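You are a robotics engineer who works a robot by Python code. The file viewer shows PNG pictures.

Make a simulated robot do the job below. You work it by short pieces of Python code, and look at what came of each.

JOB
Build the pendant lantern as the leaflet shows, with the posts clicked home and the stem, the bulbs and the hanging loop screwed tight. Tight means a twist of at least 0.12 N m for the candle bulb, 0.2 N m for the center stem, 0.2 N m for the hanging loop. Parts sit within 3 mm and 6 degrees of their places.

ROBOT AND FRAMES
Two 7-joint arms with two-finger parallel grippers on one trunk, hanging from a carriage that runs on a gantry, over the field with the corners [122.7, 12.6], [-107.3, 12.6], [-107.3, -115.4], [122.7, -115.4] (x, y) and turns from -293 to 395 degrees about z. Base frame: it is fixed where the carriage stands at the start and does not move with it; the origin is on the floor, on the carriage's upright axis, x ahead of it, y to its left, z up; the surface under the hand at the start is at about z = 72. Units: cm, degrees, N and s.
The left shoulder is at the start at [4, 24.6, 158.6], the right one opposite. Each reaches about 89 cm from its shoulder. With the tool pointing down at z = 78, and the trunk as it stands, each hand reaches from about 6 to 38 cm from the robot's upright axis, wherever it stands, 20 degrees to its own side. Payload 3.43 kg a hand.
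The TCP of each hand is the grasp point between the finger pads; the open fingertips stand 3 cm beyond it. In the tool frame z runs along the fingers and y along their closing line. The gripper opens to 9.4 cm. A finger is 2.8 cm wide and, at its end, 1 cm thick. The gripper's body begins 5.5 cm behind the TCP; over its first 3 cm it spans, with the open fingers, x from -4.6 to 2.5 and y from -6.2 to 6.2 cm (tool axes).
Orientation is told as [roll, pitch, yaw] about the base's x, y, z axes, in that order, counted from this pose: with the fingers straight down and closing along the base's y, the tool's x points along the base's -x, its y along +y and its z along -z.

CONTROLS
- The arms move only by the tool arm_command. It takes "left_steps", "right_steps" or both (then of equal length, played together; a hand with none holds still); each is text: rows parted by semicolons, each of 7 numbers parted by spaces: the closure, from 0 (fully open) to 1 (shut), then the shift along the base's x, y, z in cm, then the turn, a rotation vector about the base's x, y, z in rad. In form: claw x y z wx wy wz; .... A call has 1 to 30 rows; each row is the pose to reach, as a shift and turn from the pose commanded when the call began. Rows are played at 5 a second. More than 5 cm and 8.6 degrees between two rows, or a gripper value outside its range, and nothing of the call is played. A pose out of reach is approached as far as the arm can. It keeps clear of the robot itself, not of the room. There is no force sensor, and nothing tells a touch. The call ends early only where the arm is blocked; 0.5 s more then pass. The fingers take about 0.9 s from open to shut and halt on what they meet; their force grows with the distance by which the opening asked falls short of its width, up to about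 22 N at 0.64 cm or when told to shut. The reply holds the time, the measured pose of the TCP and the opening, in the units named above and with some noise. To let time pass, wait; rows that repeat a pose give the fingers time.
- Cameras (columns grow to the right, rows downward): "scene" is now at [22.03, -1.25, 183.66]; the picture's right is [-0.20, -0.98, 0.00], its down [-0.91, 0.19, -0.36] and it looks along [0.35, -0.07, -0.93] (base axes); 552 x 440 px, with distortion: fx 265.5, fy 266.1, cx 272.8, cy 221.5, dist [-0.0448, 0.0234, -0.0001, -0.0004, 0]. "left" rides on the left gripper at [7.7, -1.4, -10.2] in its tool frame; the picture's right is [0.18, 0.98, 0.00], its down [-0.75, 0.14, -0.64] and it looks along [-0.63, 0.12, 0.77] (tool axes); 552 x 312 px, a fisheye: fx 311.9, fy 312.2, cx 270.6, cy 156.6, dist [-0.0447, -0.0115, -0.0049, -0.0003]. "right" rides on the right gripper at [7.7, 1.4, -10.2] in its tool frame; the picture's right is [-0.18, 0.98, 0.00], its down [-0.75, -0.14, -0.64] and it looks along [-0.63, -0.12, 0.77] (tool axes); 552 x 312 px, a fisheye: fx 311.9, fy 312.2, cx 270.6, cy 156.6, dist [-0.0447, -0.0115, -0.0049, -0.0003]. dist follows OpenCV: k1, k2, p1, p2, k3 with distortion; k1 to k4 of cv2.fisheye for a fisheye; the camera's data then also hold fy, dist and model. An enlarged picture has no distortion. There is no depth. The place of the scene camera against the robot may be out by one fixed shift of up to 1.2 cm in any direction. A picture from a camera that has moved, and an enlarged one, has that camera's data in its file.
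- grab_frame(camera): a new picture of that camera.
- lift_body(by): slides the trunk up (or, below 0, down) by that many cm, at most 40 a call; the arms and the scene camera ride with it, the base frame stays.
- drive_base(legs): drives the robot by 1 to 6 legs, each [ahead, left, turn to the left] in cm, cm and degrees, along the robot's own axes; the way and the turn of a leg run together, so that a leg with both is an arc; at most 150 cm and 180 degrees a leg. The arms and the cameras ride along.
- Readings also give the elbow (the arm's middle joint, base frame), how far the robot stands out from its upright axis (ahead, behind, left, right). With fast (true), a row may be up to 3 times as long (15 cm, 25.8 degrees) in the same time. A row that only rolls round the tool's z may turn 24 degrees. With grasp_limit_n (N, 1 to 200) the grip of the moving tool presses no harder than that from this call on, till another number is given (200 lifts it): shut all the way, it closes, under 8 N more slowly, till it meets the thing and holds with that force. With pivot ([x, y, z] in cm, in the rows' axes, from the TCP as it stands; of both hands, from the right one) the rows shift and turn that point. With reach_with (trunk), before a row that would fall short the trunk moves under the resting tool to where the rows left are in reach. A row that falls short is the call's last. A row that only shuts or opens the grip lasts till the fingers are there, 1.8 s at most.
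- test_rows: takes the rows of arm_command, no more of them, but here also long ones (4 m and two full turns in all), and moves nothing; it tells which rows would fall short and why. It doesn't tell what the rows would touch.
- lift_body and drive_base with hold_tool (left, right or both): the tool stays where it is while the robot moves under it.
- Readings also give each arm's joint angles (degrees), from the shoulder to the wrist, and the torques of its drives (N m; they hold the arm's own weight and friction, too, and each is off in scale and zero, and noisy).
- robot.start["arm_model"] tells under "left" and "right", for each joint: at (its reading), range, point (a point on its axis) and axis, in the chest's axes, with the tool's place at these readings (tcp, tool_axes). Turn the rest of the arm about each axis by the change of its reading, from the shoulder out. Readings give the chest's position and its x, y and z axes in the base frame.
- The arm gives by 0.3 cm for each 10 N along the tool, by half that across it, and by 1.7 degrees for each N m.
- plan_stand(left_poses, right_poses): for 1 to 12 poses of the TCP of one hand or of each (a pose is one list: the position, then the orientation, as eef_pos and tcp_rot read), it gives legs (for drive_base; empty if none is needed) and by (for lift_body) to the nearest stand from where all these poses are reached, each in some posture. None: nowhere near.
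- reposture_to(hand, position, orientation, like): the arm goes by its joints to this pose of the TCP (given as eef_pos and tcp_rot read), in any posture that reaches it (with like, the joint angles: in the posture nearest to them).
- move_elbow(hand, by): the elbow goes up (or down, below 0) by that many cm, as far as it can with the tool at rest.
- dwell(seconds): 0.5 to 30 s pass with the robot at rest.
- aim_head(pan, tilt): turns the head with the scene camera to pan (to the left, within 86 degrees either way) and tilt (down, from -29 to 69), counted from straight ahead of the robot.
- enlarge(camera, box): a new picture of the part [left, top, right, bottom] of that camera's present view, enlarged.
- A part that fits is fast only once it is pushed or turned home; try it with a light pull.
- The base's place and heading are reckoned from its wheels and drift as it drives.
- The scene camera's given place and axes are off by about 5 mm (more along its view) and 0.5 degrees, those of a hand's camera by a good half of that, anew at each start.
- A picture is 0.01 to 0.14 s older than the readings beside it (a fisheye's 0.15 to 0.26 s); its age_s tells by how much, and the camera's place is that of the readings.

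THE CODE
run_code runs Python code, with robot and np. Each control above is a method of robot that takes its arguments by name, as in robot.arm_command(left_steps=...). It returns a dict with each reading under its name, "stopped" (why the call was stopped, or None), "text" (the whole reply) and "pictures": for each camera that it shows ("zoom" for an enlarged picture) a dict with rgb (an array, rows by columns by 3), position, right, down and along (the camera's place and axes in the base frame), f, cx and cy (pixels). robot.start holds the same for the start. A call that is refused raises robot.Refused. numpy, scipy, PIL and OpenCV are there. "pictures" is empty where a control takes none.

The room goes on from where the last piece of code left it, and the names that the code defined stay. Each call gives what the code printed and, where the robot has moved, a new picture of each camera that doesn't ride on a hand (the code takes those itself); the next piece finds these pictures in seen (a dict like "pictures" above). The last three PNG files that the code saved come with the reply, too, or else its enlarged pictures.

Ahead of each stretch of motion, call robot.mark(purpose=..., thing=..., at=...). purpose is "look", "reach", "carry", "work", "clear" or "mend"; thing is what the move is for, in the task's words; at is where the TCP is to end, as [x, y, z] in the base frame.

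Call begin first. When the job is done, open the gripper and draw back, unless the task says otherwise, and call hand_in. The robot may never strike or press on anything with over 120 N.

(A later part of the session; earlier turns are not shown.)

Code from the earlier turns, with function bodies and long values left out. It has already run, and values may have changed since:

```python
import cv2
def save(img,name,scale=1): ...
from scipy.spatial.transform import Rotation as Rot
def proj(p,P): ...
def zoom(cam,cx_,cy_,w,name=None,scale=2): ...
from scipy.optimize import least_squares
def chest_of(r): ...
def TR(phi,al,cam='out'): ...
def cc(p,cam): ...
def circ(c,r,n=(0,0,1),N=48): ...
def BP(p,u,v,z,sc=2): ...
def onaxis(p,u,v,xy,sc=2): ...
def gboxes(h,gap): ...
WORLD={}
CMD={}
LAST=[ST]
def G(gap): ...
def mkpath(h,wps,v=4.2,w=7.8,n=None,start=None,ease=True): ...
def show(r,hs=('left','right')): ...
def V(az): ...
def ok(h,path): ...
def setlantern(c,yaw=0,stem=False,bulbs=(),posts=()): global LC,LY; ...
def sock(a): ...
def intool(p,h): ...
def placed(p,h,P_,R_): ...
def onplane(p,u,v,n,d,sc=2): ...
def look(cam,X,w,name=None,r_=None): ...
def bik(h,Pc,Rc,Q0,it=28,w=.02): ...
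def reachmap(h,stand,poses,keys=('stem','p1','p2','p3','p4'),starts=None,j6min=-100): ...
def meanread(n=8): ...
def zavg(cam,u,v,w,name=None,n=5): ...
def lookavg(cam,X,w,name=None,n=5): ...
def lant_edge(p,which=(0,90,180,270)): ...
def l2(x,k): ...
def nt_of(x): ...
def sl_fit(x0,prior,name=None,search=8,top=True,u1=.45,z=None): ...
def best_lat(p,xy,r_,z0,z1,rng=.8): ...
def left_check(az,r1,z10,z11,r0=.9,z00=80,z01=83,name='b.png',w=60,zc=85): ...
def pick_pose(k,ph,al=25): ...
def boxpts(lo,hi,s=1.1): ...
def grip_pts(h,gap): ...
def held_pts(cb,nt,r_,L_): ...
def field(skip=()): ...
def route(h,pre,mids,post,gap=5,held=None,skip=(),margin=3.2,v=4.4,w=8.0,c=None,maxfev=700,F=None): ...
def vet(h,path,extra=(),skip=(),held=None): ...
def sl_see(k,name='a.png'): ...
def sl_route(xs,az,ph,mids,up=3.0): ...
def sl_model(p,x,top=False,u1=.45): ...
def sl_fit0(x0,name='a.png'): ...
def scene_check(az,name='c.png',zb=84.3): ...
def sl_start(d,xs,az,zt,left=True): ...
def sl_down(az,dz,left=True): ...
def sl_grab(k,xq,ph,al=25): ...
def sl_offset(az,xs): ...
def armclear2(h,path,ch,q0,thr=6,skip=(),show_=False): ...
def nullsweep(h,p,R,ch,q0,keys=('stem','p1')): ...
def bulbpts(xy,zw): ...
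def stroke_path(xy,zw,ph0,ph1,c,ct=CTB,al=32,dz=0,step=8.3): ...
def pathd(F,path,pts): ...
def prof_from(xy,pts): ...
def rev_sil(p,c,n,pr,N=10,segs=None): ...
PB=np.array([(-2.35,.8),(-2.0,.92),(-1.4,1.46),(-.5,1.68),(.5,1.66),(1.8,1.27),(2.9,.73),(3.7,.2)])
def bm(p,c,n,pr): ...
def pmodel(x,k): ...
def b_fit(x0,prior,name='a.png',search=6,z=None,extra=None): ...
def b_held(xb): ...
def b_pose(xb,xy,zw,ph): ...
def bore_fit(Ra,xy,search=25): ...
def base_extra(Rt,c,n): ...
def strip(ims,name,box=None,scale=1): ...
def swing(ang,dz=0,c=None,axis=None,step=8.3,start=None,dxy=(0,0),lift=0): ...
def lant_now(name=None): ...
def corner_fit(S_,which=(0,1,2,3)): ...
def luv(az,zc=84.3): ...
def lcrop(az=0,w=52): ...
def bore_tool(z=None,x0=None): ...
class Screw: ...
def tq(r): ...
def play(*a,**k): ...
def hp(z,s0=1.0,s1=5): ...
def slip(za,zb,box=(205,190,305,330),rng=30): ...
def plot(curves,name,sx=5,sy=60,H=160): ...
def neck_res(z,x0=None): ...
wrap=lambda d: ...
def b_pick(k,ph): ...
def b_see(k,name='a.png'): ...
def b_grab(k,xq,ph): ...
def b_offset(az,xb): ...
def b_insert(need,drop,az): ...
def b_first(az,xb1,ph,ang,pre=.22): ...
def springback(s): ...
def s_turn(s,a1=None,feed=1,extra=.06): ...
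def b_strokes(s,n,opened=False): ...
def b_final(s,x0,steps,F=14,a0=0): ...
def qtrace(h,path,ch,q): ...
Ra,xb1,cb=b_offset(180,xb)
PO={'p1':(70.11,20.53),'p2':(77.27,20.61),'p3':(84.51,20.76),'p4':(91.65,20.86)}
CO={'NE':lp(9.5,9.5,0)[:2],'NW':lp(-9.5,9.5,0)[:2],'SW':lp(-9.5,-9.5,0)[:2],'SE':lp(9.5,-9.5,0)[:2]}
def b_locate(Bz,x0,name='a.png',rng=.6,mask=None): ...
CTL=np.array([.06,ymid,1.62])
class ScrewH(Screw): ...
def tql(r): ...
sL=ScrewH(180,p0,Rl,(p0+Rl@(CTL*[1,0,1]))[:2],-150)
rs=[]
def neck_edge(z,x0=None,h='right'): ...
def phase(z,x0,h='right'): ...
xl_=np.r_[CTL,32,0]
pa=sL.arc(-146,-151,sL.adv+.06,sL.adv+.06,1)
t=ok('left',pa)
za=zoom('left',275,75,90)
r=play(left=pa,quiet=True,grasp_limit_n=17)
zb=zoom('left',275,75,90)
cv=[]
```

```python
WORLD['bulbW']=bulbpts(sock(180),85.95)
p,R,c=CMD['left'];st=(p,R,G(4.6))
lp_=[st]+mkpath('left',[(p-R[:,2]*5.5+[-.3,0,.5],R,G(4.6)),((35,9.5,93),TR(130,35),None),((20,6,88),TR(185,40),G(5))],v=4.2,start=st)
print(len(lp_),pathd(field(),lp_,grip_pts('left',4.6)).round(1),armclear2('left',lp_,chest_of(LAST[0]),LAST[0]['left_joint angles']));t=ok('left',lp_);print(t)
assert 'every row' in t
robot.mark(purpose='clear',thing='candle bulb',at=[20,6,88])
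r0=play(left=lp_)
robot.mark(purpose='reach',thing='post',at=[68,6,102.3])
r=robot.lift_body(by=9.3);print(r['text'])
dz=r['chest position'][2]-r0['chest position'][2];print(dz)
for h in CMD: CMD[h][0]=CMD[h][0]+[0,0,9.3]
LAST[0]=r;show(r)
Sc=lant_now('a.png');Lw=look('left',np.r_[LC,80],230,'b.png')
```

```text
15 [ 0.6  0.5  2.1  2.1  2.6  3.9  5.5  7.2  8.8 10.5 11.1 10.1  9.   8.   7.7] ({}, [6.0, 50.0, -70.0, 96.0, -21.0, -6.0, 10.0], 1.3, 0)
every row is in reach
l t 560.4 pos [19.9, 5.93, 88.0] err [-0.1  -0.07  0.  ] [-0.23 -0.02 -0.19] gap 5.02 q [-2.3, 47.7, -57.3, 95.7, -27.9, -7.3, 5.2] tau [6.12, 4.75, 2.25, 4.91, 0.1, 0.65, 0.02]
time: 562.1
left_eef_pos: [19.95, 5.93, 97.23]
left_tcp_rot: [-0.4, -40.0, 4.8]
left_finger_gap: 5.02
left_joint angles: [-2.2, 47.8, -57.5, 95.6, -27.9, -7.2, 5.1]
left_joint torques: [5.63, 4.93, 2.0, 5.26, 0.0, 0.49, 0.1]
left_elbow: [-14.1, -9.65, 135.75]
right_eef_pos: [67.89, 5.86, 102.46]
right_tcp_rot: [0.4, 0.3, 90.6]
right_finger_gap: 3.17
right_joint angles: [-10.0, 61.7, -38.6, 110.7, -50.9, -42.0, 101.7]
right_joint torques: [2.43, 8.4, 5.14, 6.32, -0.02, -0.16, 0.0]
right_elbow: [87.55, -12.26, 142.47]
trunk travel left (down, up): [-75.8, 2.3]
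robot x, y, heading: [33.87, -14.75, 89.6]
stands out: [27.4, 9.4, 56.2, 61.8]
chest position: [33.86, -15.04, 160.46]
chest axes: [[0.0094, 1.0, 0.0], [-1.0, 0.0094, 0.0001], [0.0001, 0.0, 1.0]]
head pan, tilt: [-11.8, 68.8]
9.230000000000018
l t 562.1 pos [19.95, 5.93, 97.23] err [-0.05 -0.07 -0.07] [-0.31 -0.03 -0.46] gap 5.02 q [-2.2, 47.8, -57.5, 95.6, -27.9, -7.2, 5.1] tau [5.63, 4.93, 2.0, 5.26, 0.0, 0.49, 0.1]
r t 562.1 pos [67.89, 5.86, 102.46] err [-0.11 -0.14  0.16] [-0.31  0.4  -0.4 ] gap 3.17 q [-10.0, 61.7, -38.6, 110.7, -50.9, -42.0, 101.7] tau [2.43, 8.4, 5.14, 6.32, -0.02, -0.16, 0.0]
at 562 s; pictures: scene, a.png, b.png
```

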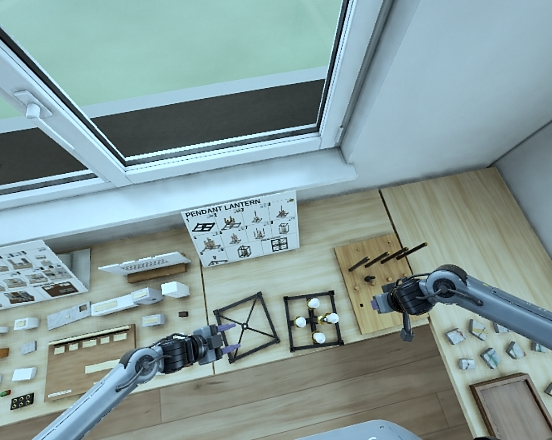

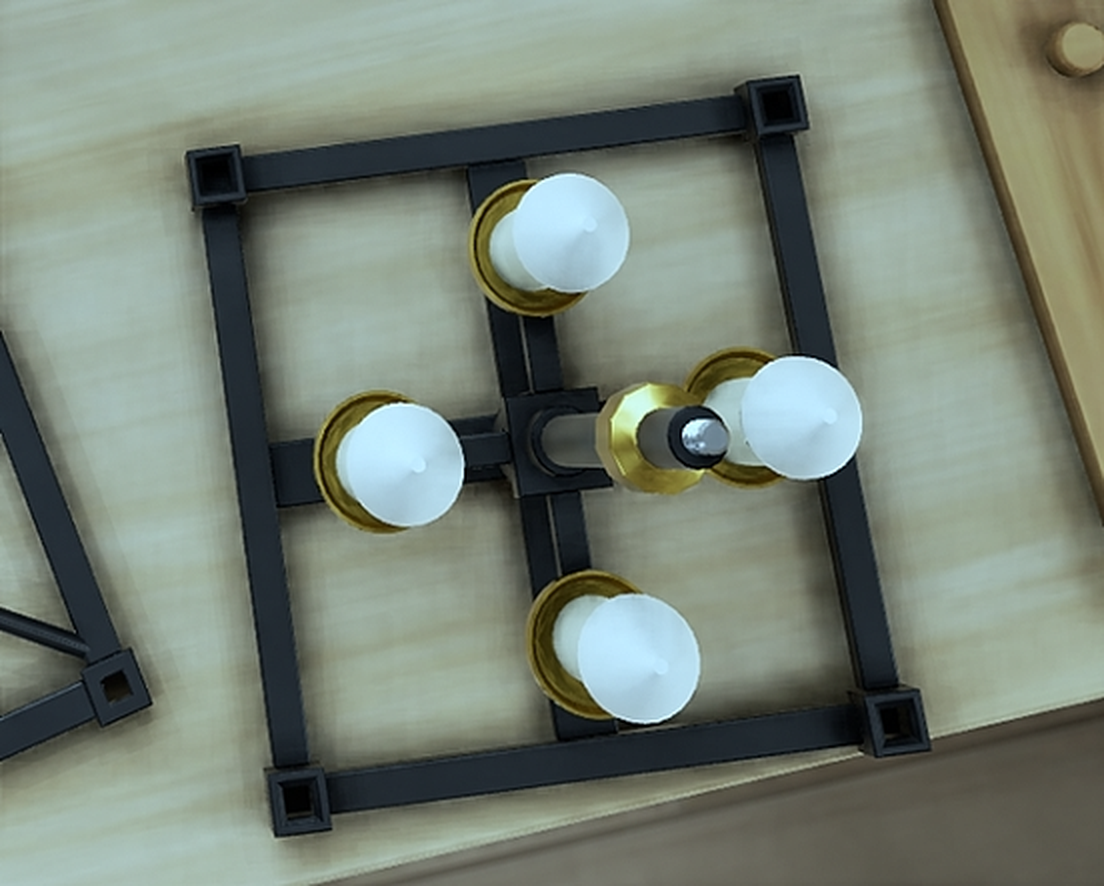

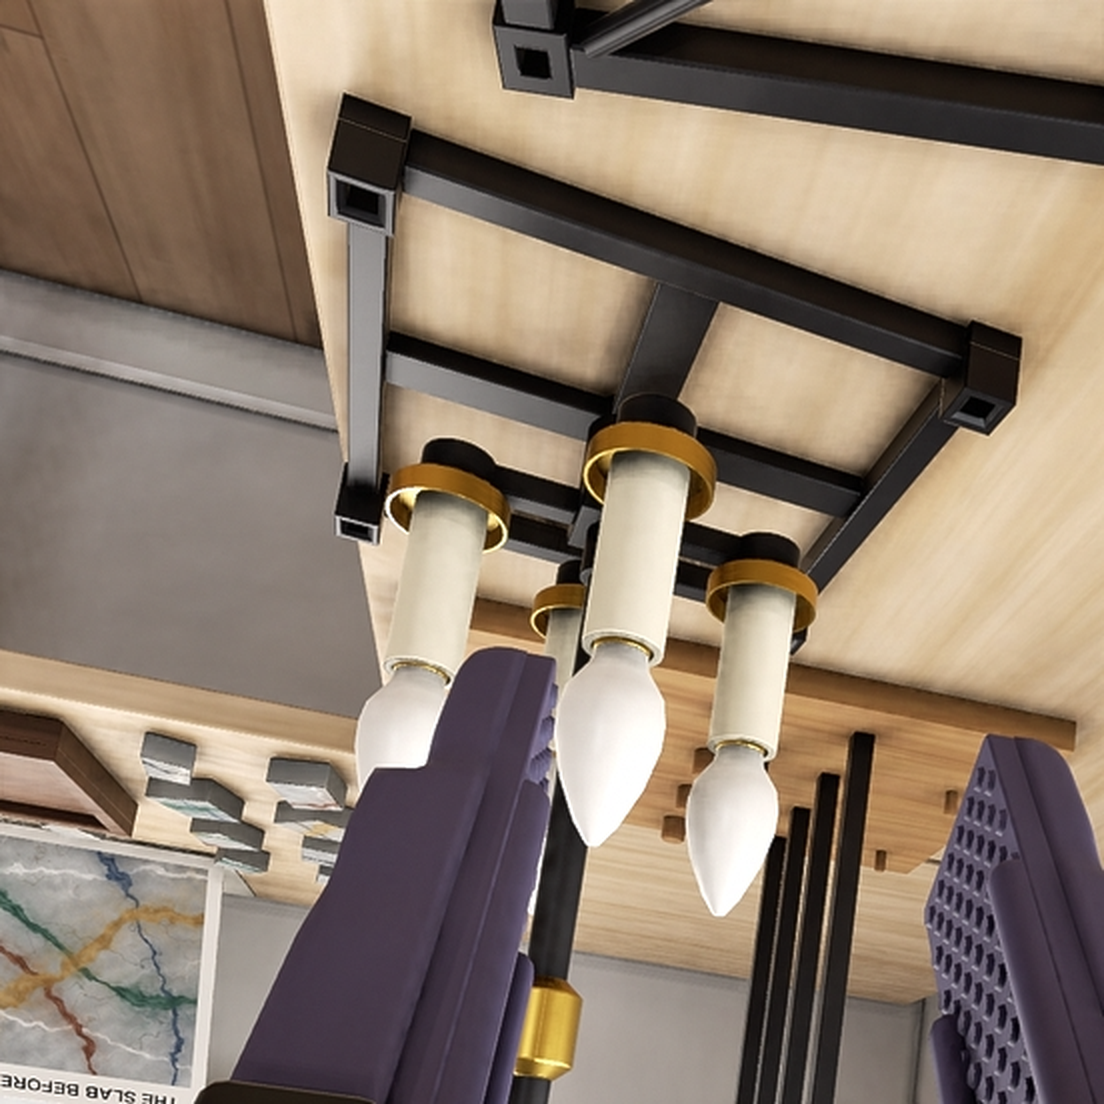

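```python
Sp=cc(lookavg('scene',np.array([81,20.5,87]),110,'a.png',3),'scene')
Rp=placed(look('right',np.array([72,20.5,86]),330,'b.png'),'right',*CMD['right'][:2])
Ls=cc(look('left',np.r_[CO['SW'],74],52,'c.png'),'left')
```

```text
at 562 s; pictures: a.png, b.png, c.png
```

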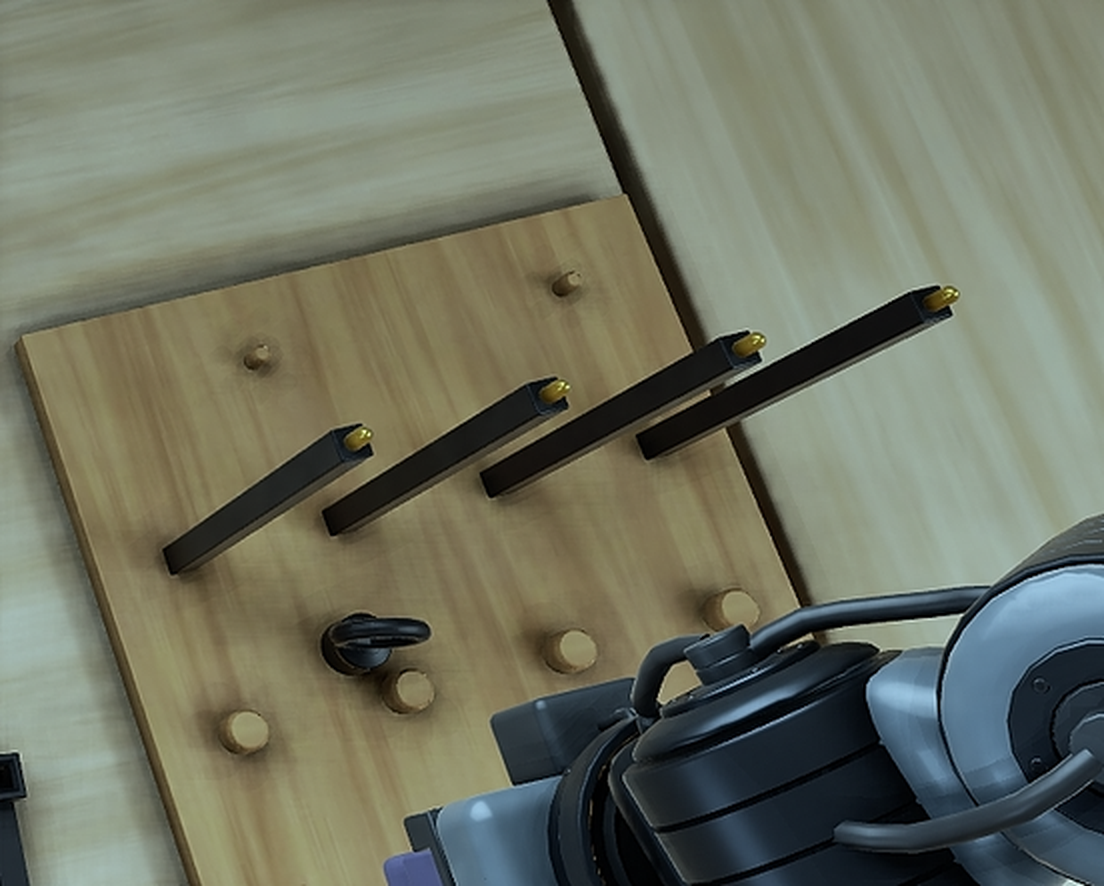

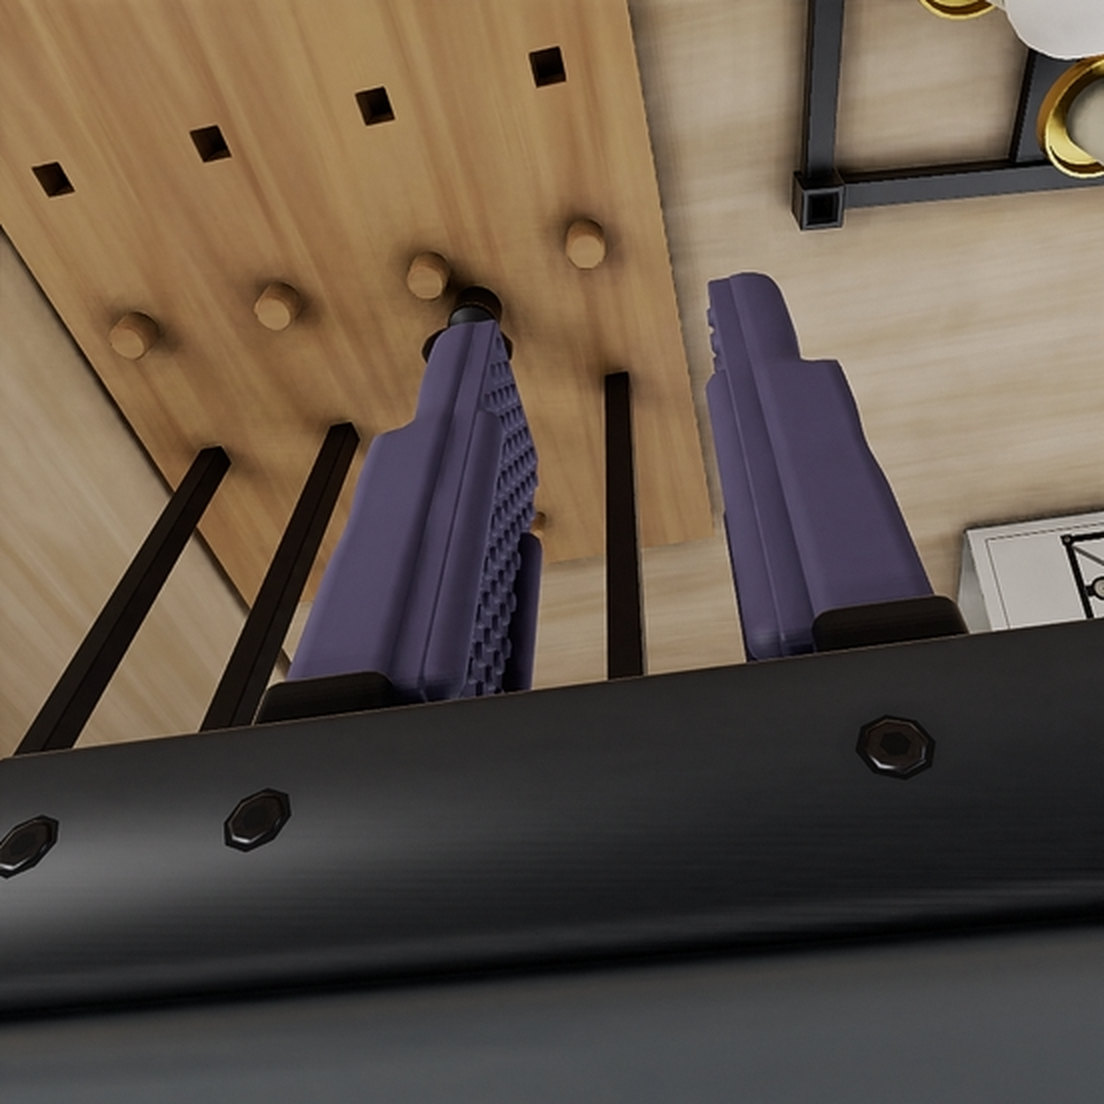

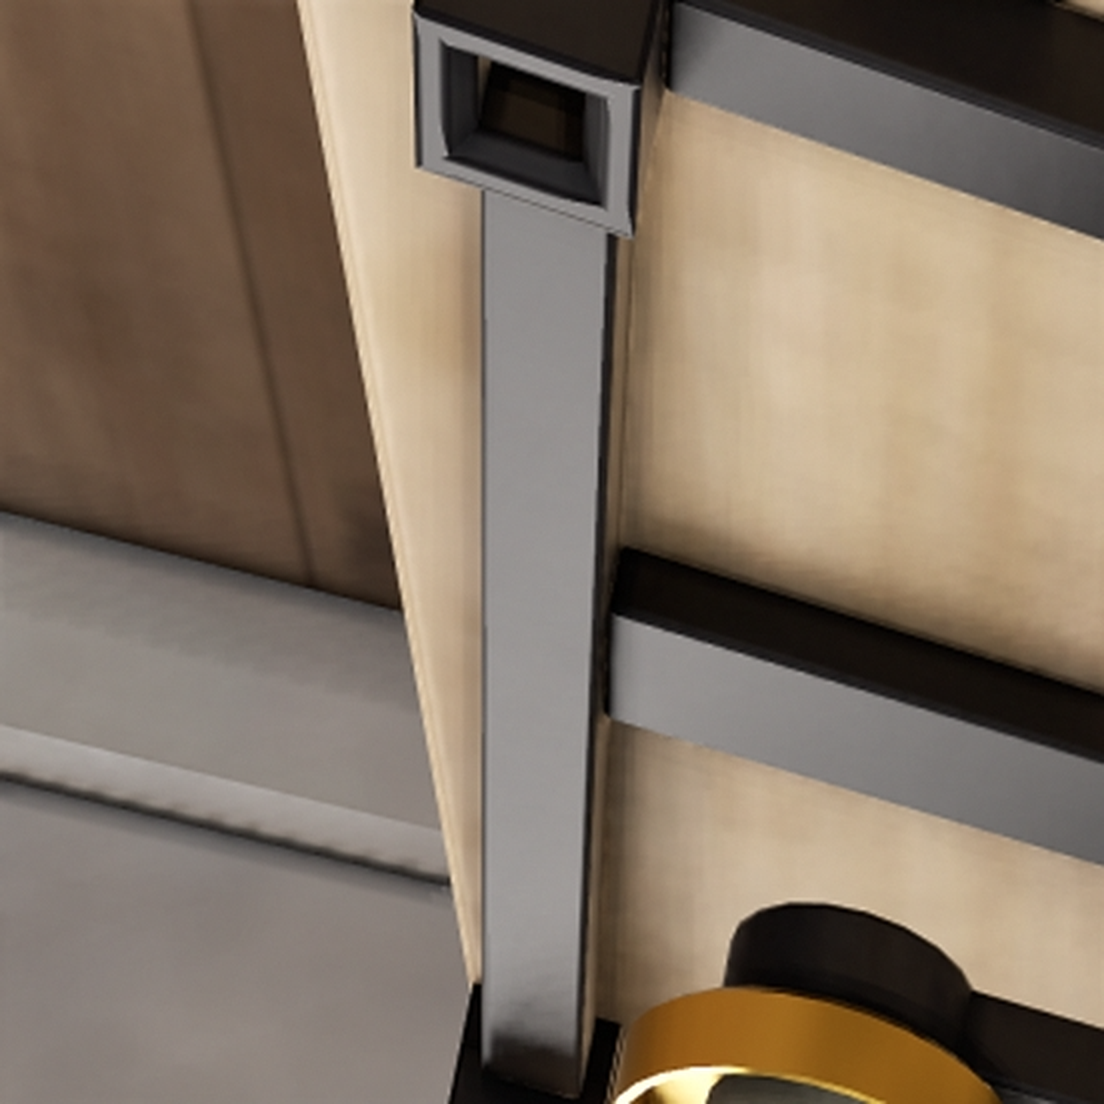

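```python
for k,uv in zip(PO,((366,433),(564,386),(759,339),(952,292))): print(k,BP(Sp,*uv,97.7).round(2),PO[k])
for k,uv in zip(PO,((172,575),(333,535),(490,498),(646,460))): print(k,'SW foot',BP(Sp,*uv,73.75).round(2))
cf=corner_fit(Sc);CO={k:cf[i] for i,k in enumerate(('NE','NW','SW','SE'))};print(CO)
OFF=np.array([.05,.4,0])
path=mkpath('right',[(np.r_[np.array(PO['p1'])+OFF[:2],102.2],V(-89),G(3.2))],v=4.2)
good=vet('right',path,[(path[-1][0]-[0,0,9.6],V(-89),0)]);assert good
robot.mark(purpose='reach',thing='post',at=list(path[-1][0]-[0,0,9.5]))
play(right=path)
Rp=placed(zoom('right',272,70,130,'a.png'),'right',*CMD['right'][:2])
```

```text
p1 [70.07 20.39 97.7 ] (70.11, 20.53)
p2 [77.26 20.53 97.7 ] (77.27, 20.61)
p3 [84.44 20.68 97.7 ] (84.51, 20.76)
p4 [91.64 20.86 97.7 ] (91.65, 20.86)
p1 SW foot [69.61 19.8  73.75]
p2 SW foot [76.88 19.99 73.75]
p3 SW foot [84.02 20.09 73.75]
p4 SW foot [91.19 20.25 73.75]
{'NE': array([59.99, 13.28]), 'NW': array([40.97, 15.04]), 'SW': array([39.25, -4.05]), 'SE': array([58.25, -5.73])}
5 rows {'p1': (1.44, 't2', 3)} ({}, [13.0, 48.0, -37.0, 87.0, -67.0, -39.0, 96.0], 0.0) 
every row is in reach
r t 564.3 pos [70.08, 20.57, 102.35] err [-0.08 -0.36  0.15] [-0.31  0.4  -0.4 ] gap 3.17 q [12.1, 48.8, -36.8, 87.9, -67.8, -38.9, 96.9] tau [6.77, 7.67, 6.28, 6.07, 0.06, 0.01, -0.1]
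at 564 s; pictures: scene, a.png
```

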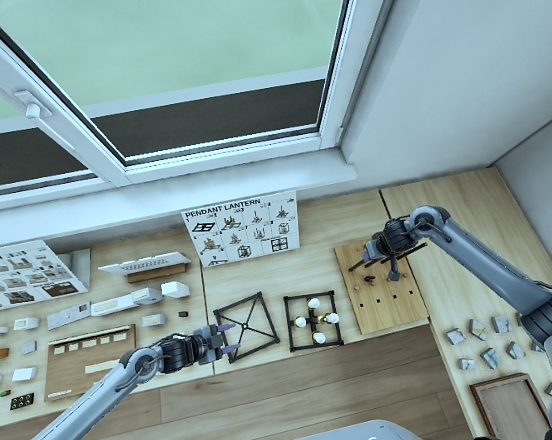

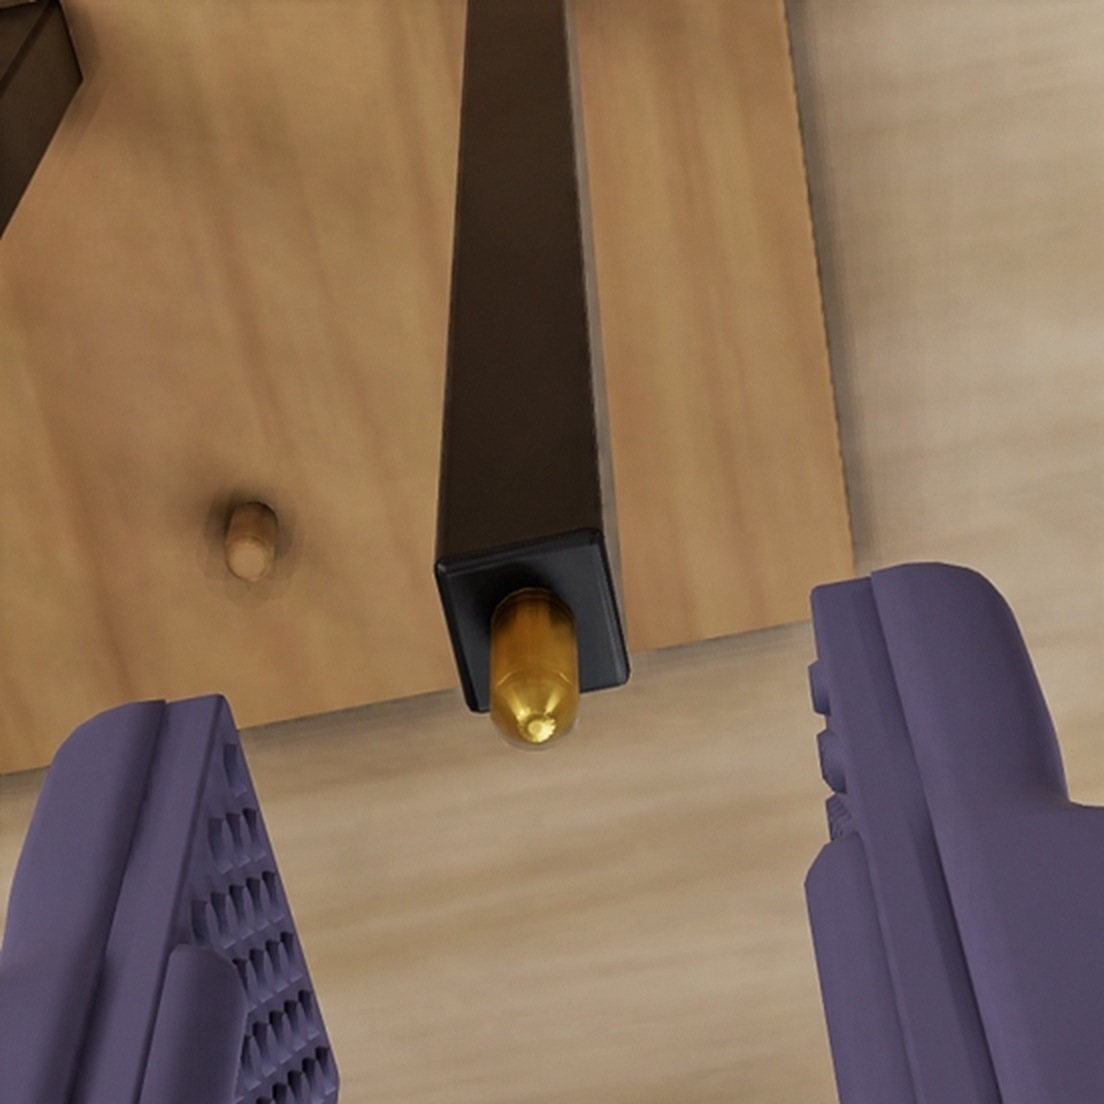

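```python
import inspect
s=robot.grab_frame(camera='scene')['pictures']['scene'];save(s['rgb'],'s.png',2)
r_=robot.grab_frame(camera='right')['pictures']['right'];save(r_['rgb'],'r.png',2)
save(Rp['rgb'],'rp.png',2)
```

```text
(h, pre, mids, post, gap=5, held=None, skip=(), margin=3.2, v=4.4, w=8.0, c=None, maxfev=700, F=None)
at 564 s; pictures: s.png, r.png, rp.png
```

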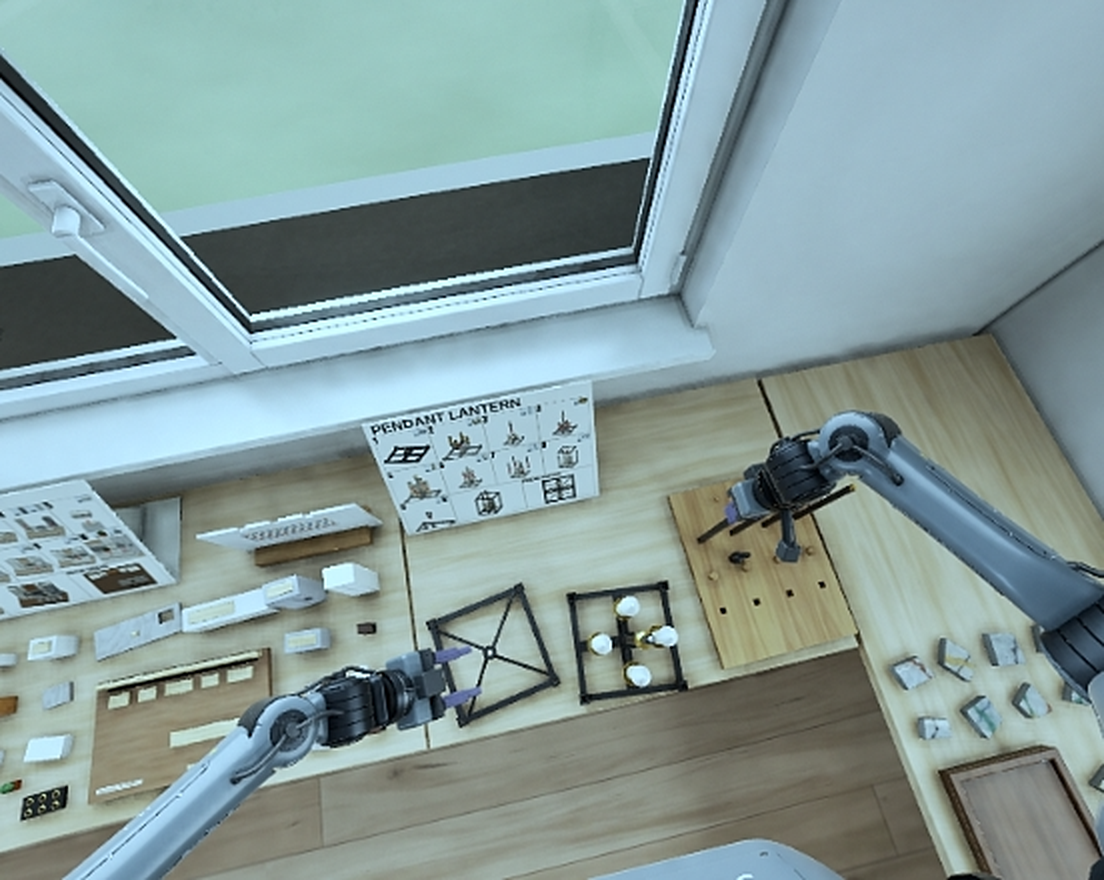

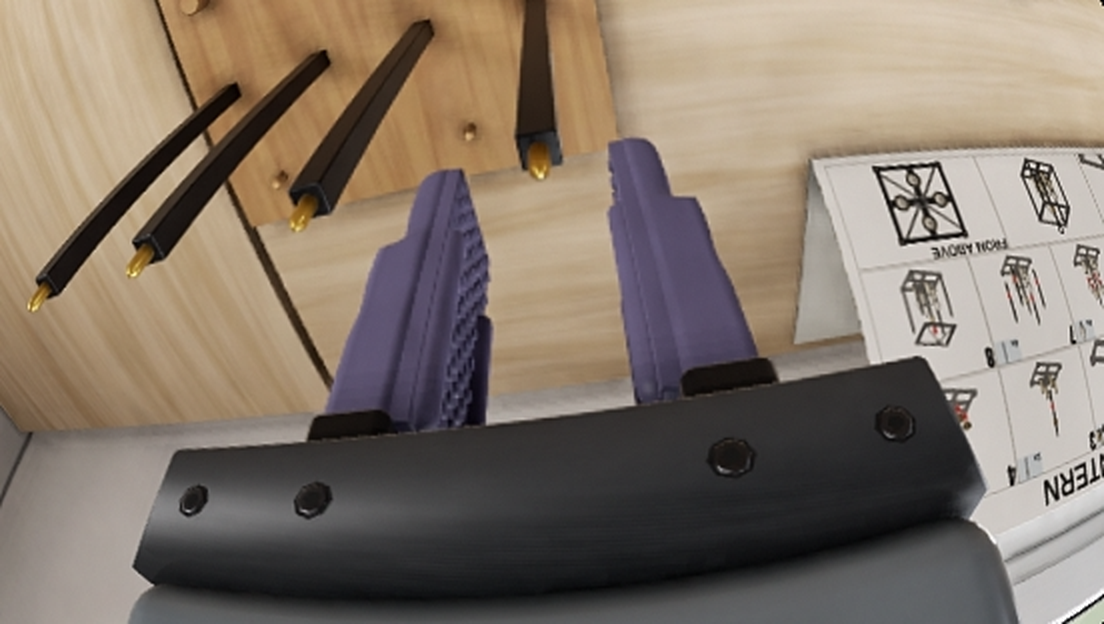

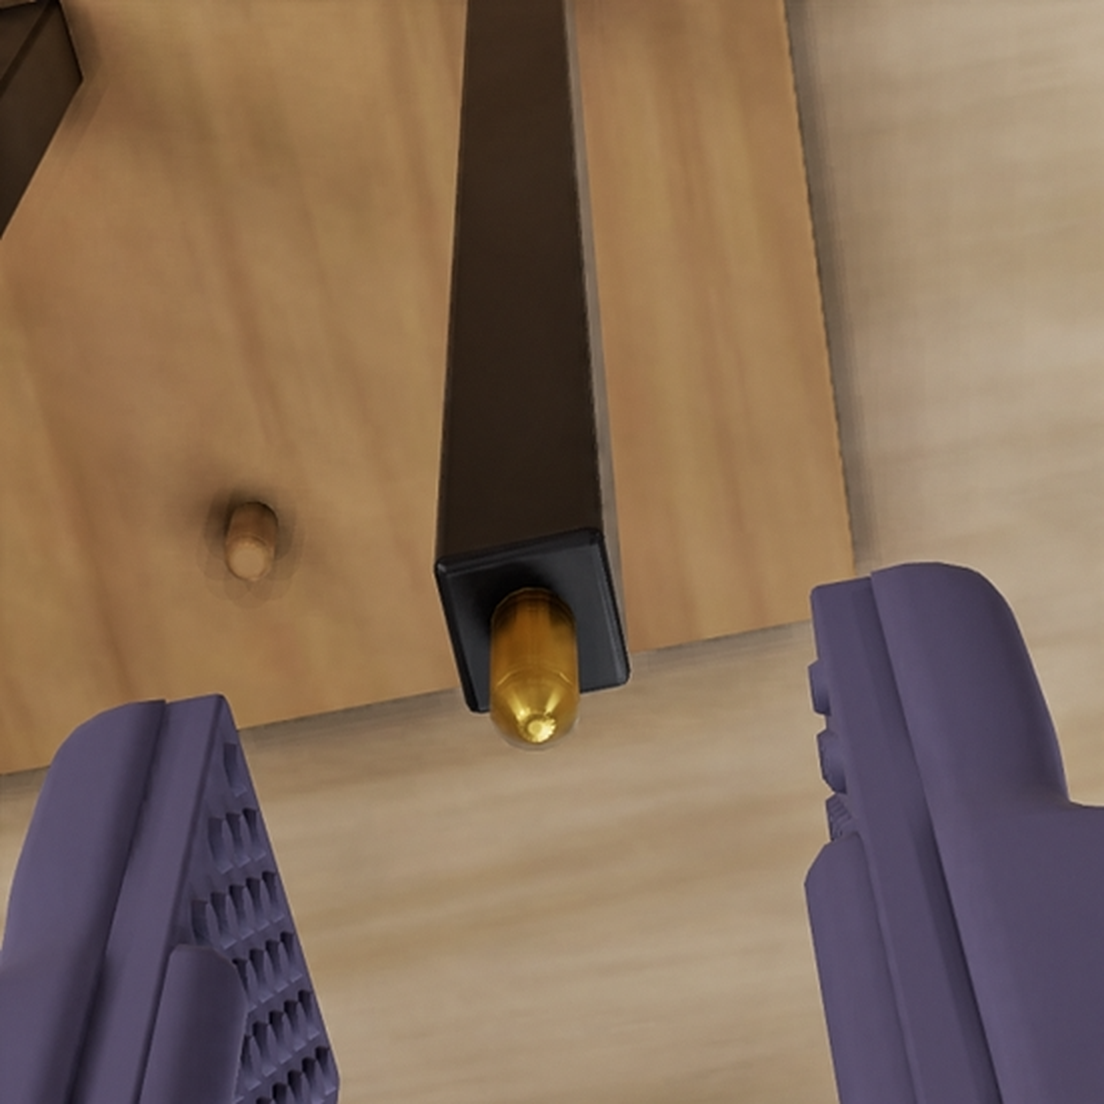

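```python
cs=[(435,563),(601,527),(631,682),(470,714)]
for z in (96,96.4,96.8):
    Pc=np.array([BP(Rp,u,v,z) for u,v in cs]);print(z,Pc.mean(0).round(2),[np.linalg.norm(Pc[i]-Pc[i-1]).round(2) for i in range(4)],[np.degrees(np.arctan2(*(Pc[i]-Pc[i-1])[1::-1])).round(1) for i in range(4)],onaxis(Rp,538,727,Pc.mean(0)).round(2))
print(Rp['position'],CMD['right'][0],LAST[0]['right_eef_pos'],PO)
# full picture with all four posts
Rf=placed(r_,'right',CMD['right'][0],CMD['right'][1])
for uv in [(428,24),(322,55),(235,88)]: print(BP(Rf,*uv,73.7).round(2))
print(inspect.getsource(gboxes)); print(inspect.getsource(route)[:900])
```

```text
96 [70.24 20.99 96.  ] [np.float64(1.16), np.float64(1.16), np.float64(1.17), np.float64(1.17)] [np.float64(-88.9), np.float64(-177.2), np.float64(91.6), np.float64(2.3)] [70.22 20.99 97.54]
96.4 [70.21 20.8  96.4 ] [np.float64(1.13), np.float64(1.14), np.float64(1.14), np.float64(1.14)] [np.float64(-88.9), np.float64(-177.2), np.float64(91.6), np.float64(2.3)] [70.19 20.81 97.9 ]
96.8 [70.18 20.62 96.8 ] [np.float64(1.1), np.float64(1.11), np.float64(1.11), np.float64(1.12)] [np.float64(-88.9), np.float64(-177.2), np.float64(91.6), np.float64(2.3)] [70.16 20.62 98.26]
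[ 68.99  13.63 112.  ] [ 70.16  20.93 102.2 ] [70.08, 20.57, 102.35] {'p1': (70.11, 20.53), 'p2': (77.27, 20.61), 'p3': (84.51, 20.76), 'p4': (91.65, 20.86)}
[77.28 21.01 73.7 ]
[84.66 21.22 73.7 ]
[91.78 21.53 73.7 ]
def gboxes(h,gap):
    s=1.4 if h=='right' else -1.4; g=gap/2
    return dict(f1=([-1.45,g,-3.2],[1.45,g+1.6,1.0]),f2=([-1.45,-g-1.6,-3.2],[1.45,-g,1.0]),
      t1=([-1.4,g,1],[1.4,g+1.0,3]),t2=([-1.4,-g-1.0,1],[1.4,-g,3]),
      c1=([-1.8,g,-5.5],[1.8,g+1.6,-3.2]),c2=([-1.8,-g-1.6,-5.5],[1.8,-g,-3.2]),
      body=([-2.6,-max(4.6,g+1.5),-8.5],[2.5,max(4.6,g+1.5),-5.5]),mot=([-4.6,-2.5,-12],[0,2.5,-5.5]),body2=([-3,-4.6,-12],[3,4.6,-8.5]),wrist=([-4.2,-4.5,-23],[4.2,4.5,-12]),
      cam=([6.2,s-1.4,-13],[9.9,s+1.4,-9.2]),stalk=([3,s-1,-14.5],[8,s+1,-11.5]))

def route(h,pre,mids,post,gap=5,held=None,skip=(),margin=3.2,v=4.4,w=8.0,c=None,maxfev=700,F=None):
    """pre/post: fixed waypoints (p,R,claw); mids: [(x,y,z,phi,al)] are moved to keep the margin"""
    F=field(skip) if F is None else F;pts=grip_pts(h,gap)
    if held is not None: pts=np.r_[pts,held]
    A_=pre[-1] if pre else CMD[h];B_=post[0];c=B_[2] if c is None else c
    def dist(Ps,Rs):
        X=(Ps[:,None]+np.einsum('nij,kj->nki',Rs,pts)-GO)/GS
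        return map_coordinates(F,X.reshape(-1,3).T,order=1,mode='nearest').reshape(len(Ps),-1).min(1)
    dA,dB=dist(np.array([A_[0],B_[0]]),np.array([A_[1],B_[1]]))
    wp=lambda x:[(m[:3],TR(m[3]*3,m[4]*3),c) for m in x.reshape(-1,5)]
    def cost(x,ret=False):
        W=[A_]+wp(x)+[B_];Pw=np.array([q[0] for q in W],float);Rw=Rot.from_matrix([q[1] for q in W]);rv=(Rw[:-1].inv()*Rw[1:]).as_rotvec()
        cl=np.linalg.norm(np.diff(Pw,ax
at 564 s; pictures: none, as the robot has not moved
```

```python
Pg=np.array([70.21,20.85,92.6]);Rg=V(-88.5)
robot.mark(purpose='reach',thing='post',at=Pg.tolist())
path=mkpath('right',[([70.21,20.85,99],Rg,G(3.2)),(Pg,Rg,G(2.6))],v=3.2)
print(vet('right',path,skip=('p1',)))
r=play(right=path,quiet=True);print(tq(r))
r=play(right=[(Pg,Rg,1.0)],quiet=True,grasp_limit_n=200);print(tq(r))
a=robot.grab_frame(camera='right')['pictures']['right'];save(a['rgb'],'r.png',2)
```

```text
5 rows {'p2': (1.57, 'body', 4)} ({}, [14.0, 40.0, -43.0, 68.0, -50.0, -36.0, 78.0], 0.0) 
every row is in reach
True
([7.22, 6.56, 5.07, 5.2, -0.02, 0.02, -0.05], [0.02, -0.26, 0.25], 2.57, [13, 41, -43, 69, -51, -36, 79])
([6.93, 6.88, 4.75, 5.42, 0.08, -0.14, -0.02], [0.01, -0.25, 0.25], 1.2, [13, 41, -43, 69, -51, -36, 79])
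at 567 s; pictures: scene, r.png
```

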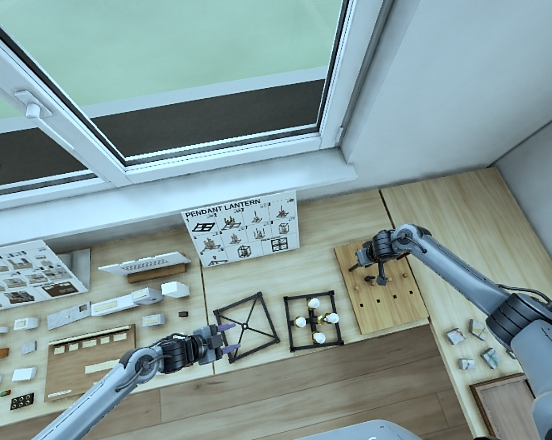

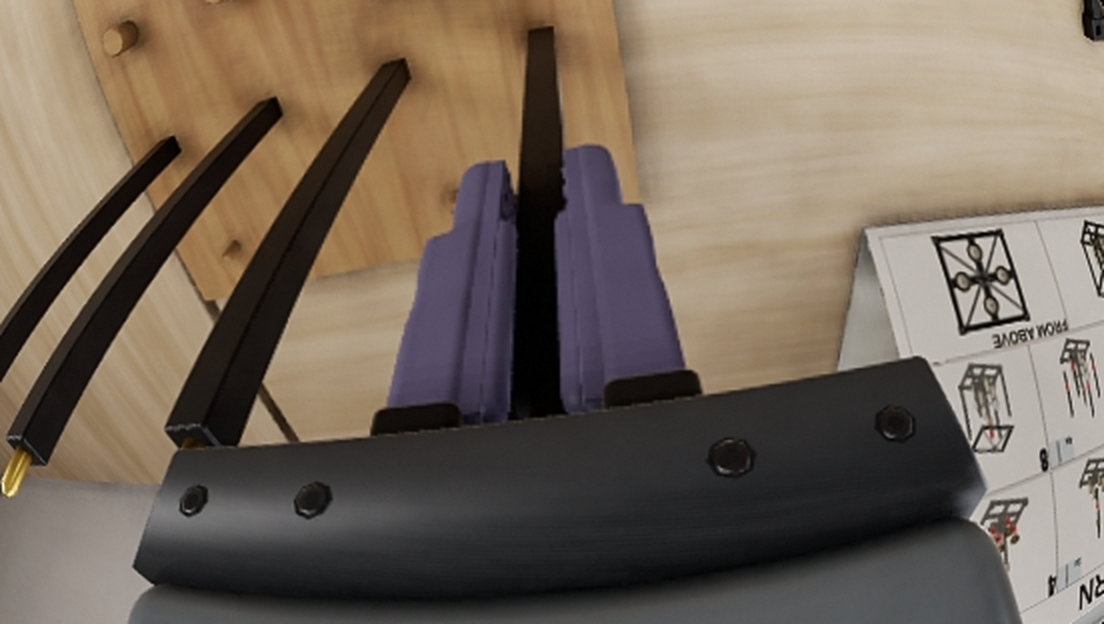

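```python
z1=zoom('right',270,120,200,'z1.png')
z2=zoom('right',271,25,55,'z2.png')
PG=placed(z2,'right',CMD['right'][0],CMD['right'][1])
print(robot.dwell.__doc__ if hasattr(robot.dwell,'__doc__') else '')
```

```text
None
at 567 s; pictures: z1.png, z2.png
```

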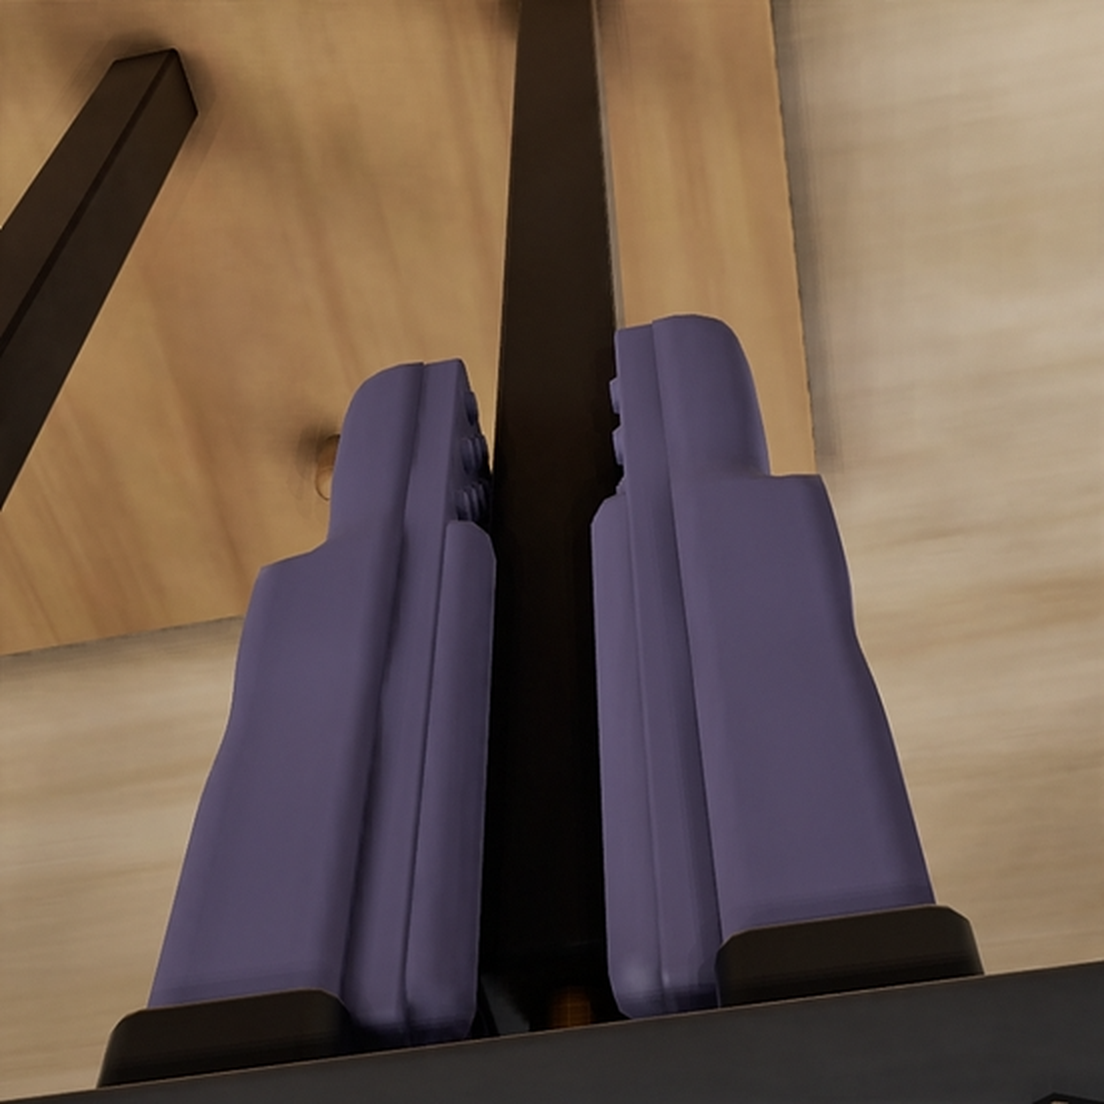

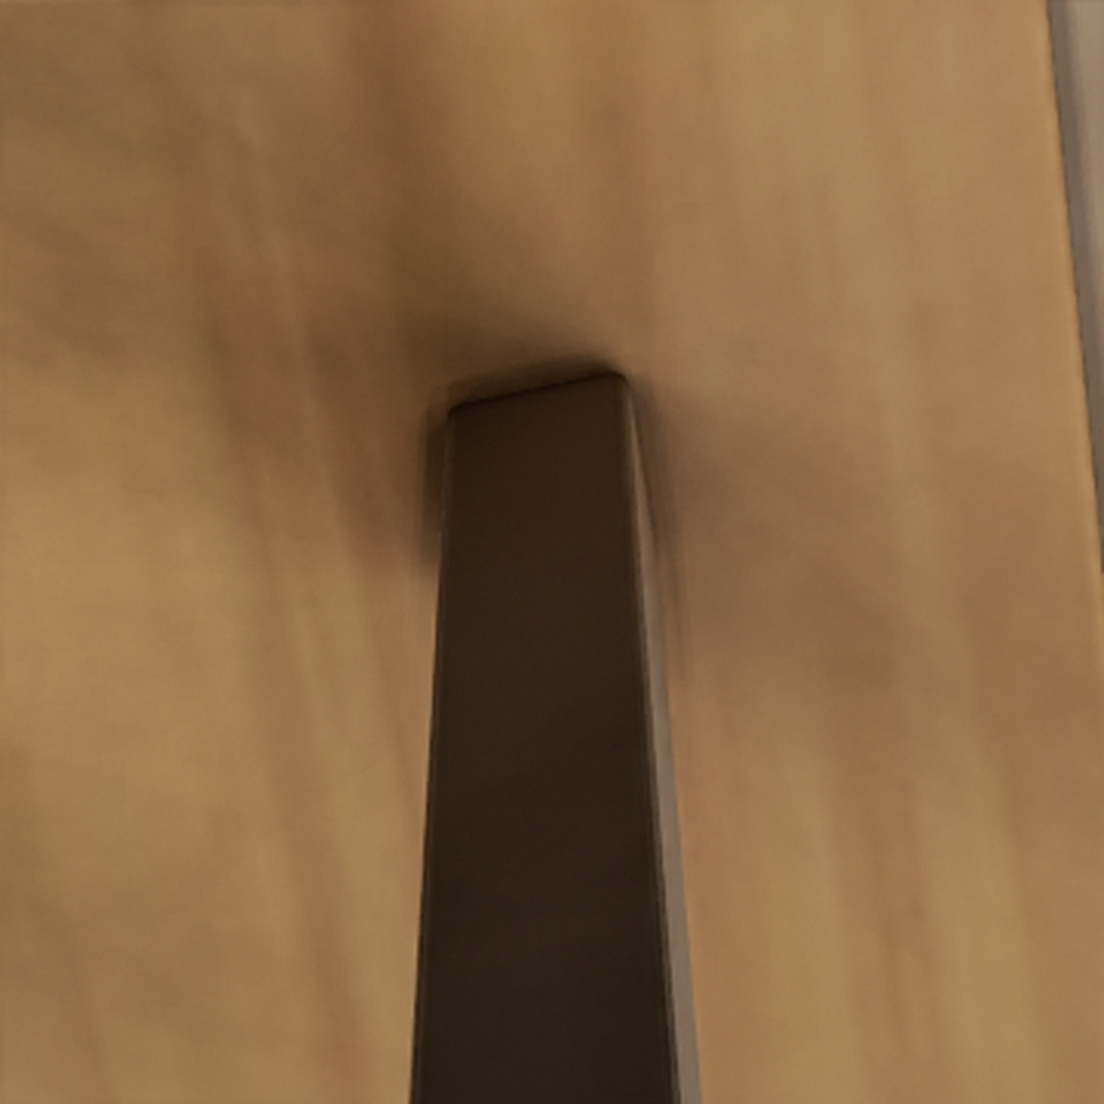

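```python
A=BP(PG,450,411,73.7);B=BP(PG,622,372,73.7);print(A,B,np.linalg.norm(A-B),(A+B)/2)
OFF=np.array([.05,.45,0]);print(CO)
WORLD.pop('p1',None)
def postpath(dst,mids,lift=4.2,hov=2.9):
    p,R,c=CMD['right'];Rt=V(-90+LY)
    d=np.r_[np.array(dst)[:2]+OFF[:2],0]
    wps=[(p+[0,0,2.4],R,c)]
    for i,m in enumerate(mids):
        u=(i+1)/(len(mids)+1);wps.append((np.r_[m,p[2]+lift],Rot.from_rotvec(Rot.from_matrix(Rt@R.T).as_rotvec()*u).as_matrix()@R,c))
    wps+=[(d+[0,0,p[2]+hov],Rt,c)]
    return [(p+[0,0,.9],R,c)]+mkpath('right',wps,start=(p+[0,0,.9],R,c))
path=postpath((39.25,-4.05),[(68.5,17),(62,0),(52,-7.5),(42,-5)])
held=(np.array([0,0,20.2]),np.array([0,0,-1.]),.85,0,25)
print(vet('right',path,extra=[(path[-1][0]-[0,0,3],path[-1][1],1)],held=held))
print(np.array([q[0] for q in path]).round(1))
print(qtrace('right',path,chest_of(LAST[0]),LAST[0]['right_joint angles']).round()[::3])
```

```text
[70.71 20.43 73.7 ] [69.58 20.38 73.7 ] 1.1284665299585712 [70.14 20.4  73.7 ]
{'NE': array([59.99, 13.28]), 'NW': array([40.97, 15.04]), 'SW': array([39.25, -4.05]), 'SE': array([58.25, -5.73])}
15 rows {'p2': (1.91, 'body', 0)} ({}, [-10.0, 25.0, -67.0, 99.0, -0.0, -72.0, 74.0], 0.0) (0.9, 'corners', 12)
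every row is in reach
True
[[70.2 20.8 93.5]
 [70.1 20.7 95.4]
 [68.7 17.4 96.8]
 [67.3 13.7 96.8]
 [66.1  9.9 96.8]
 [64.9  6.2 96.8]
 [63.5  2.5 96.8]
 [61.4 -0.8 96.8]
 [58.8 -3.8 96.8]
 [55.7 -6.2 96.8]
 [52.1 -7.5 96.8]
 [48.2 -7.  96.8]
 [44.4 -5.9 96.8]
 [40.8 -4.5 96.5]
 [39.3 -3.6 95.5]]
[[ 13.  41. -43.  70. -51. -37.  79.]
 [  2.  48. -40.  91. -53. -42.  92.]
 [-13.  53. -44. 105. -37. -48.  92.]
 [-20.  49. -56. 110. -13. -58.  81.]
 [-14.  34. -66. 106.  -1. -70.  74.]]
at 567 s; pictures: scene
```

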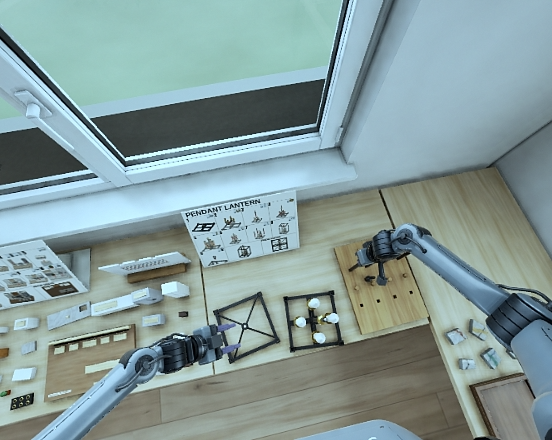

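```python
robot.mark(purpose='carry',thing='post',at=[39.3,-3.6,93.3])
r=play(right=path,quiet=True);print(tq(r))
a=robot.grab_frame(camera='right')['pictures']['right'];save(a['rgb'],'r.png',2)
zr=zoom('right',272,30,60,'z1.png')
zl=look('left',[39.25,-4.05,75],70,'z2.png')
```

```text
([-0.07, 0.18, 0.64, 9.56, 0.1, 0.01, -0.05], [-0.12, -0.36, 0.11], 1.2, [-10, 26, -67, 99, -3, -72, 77])
at 570 s; pictures: scene, r.png, z1.png, z2.png
```

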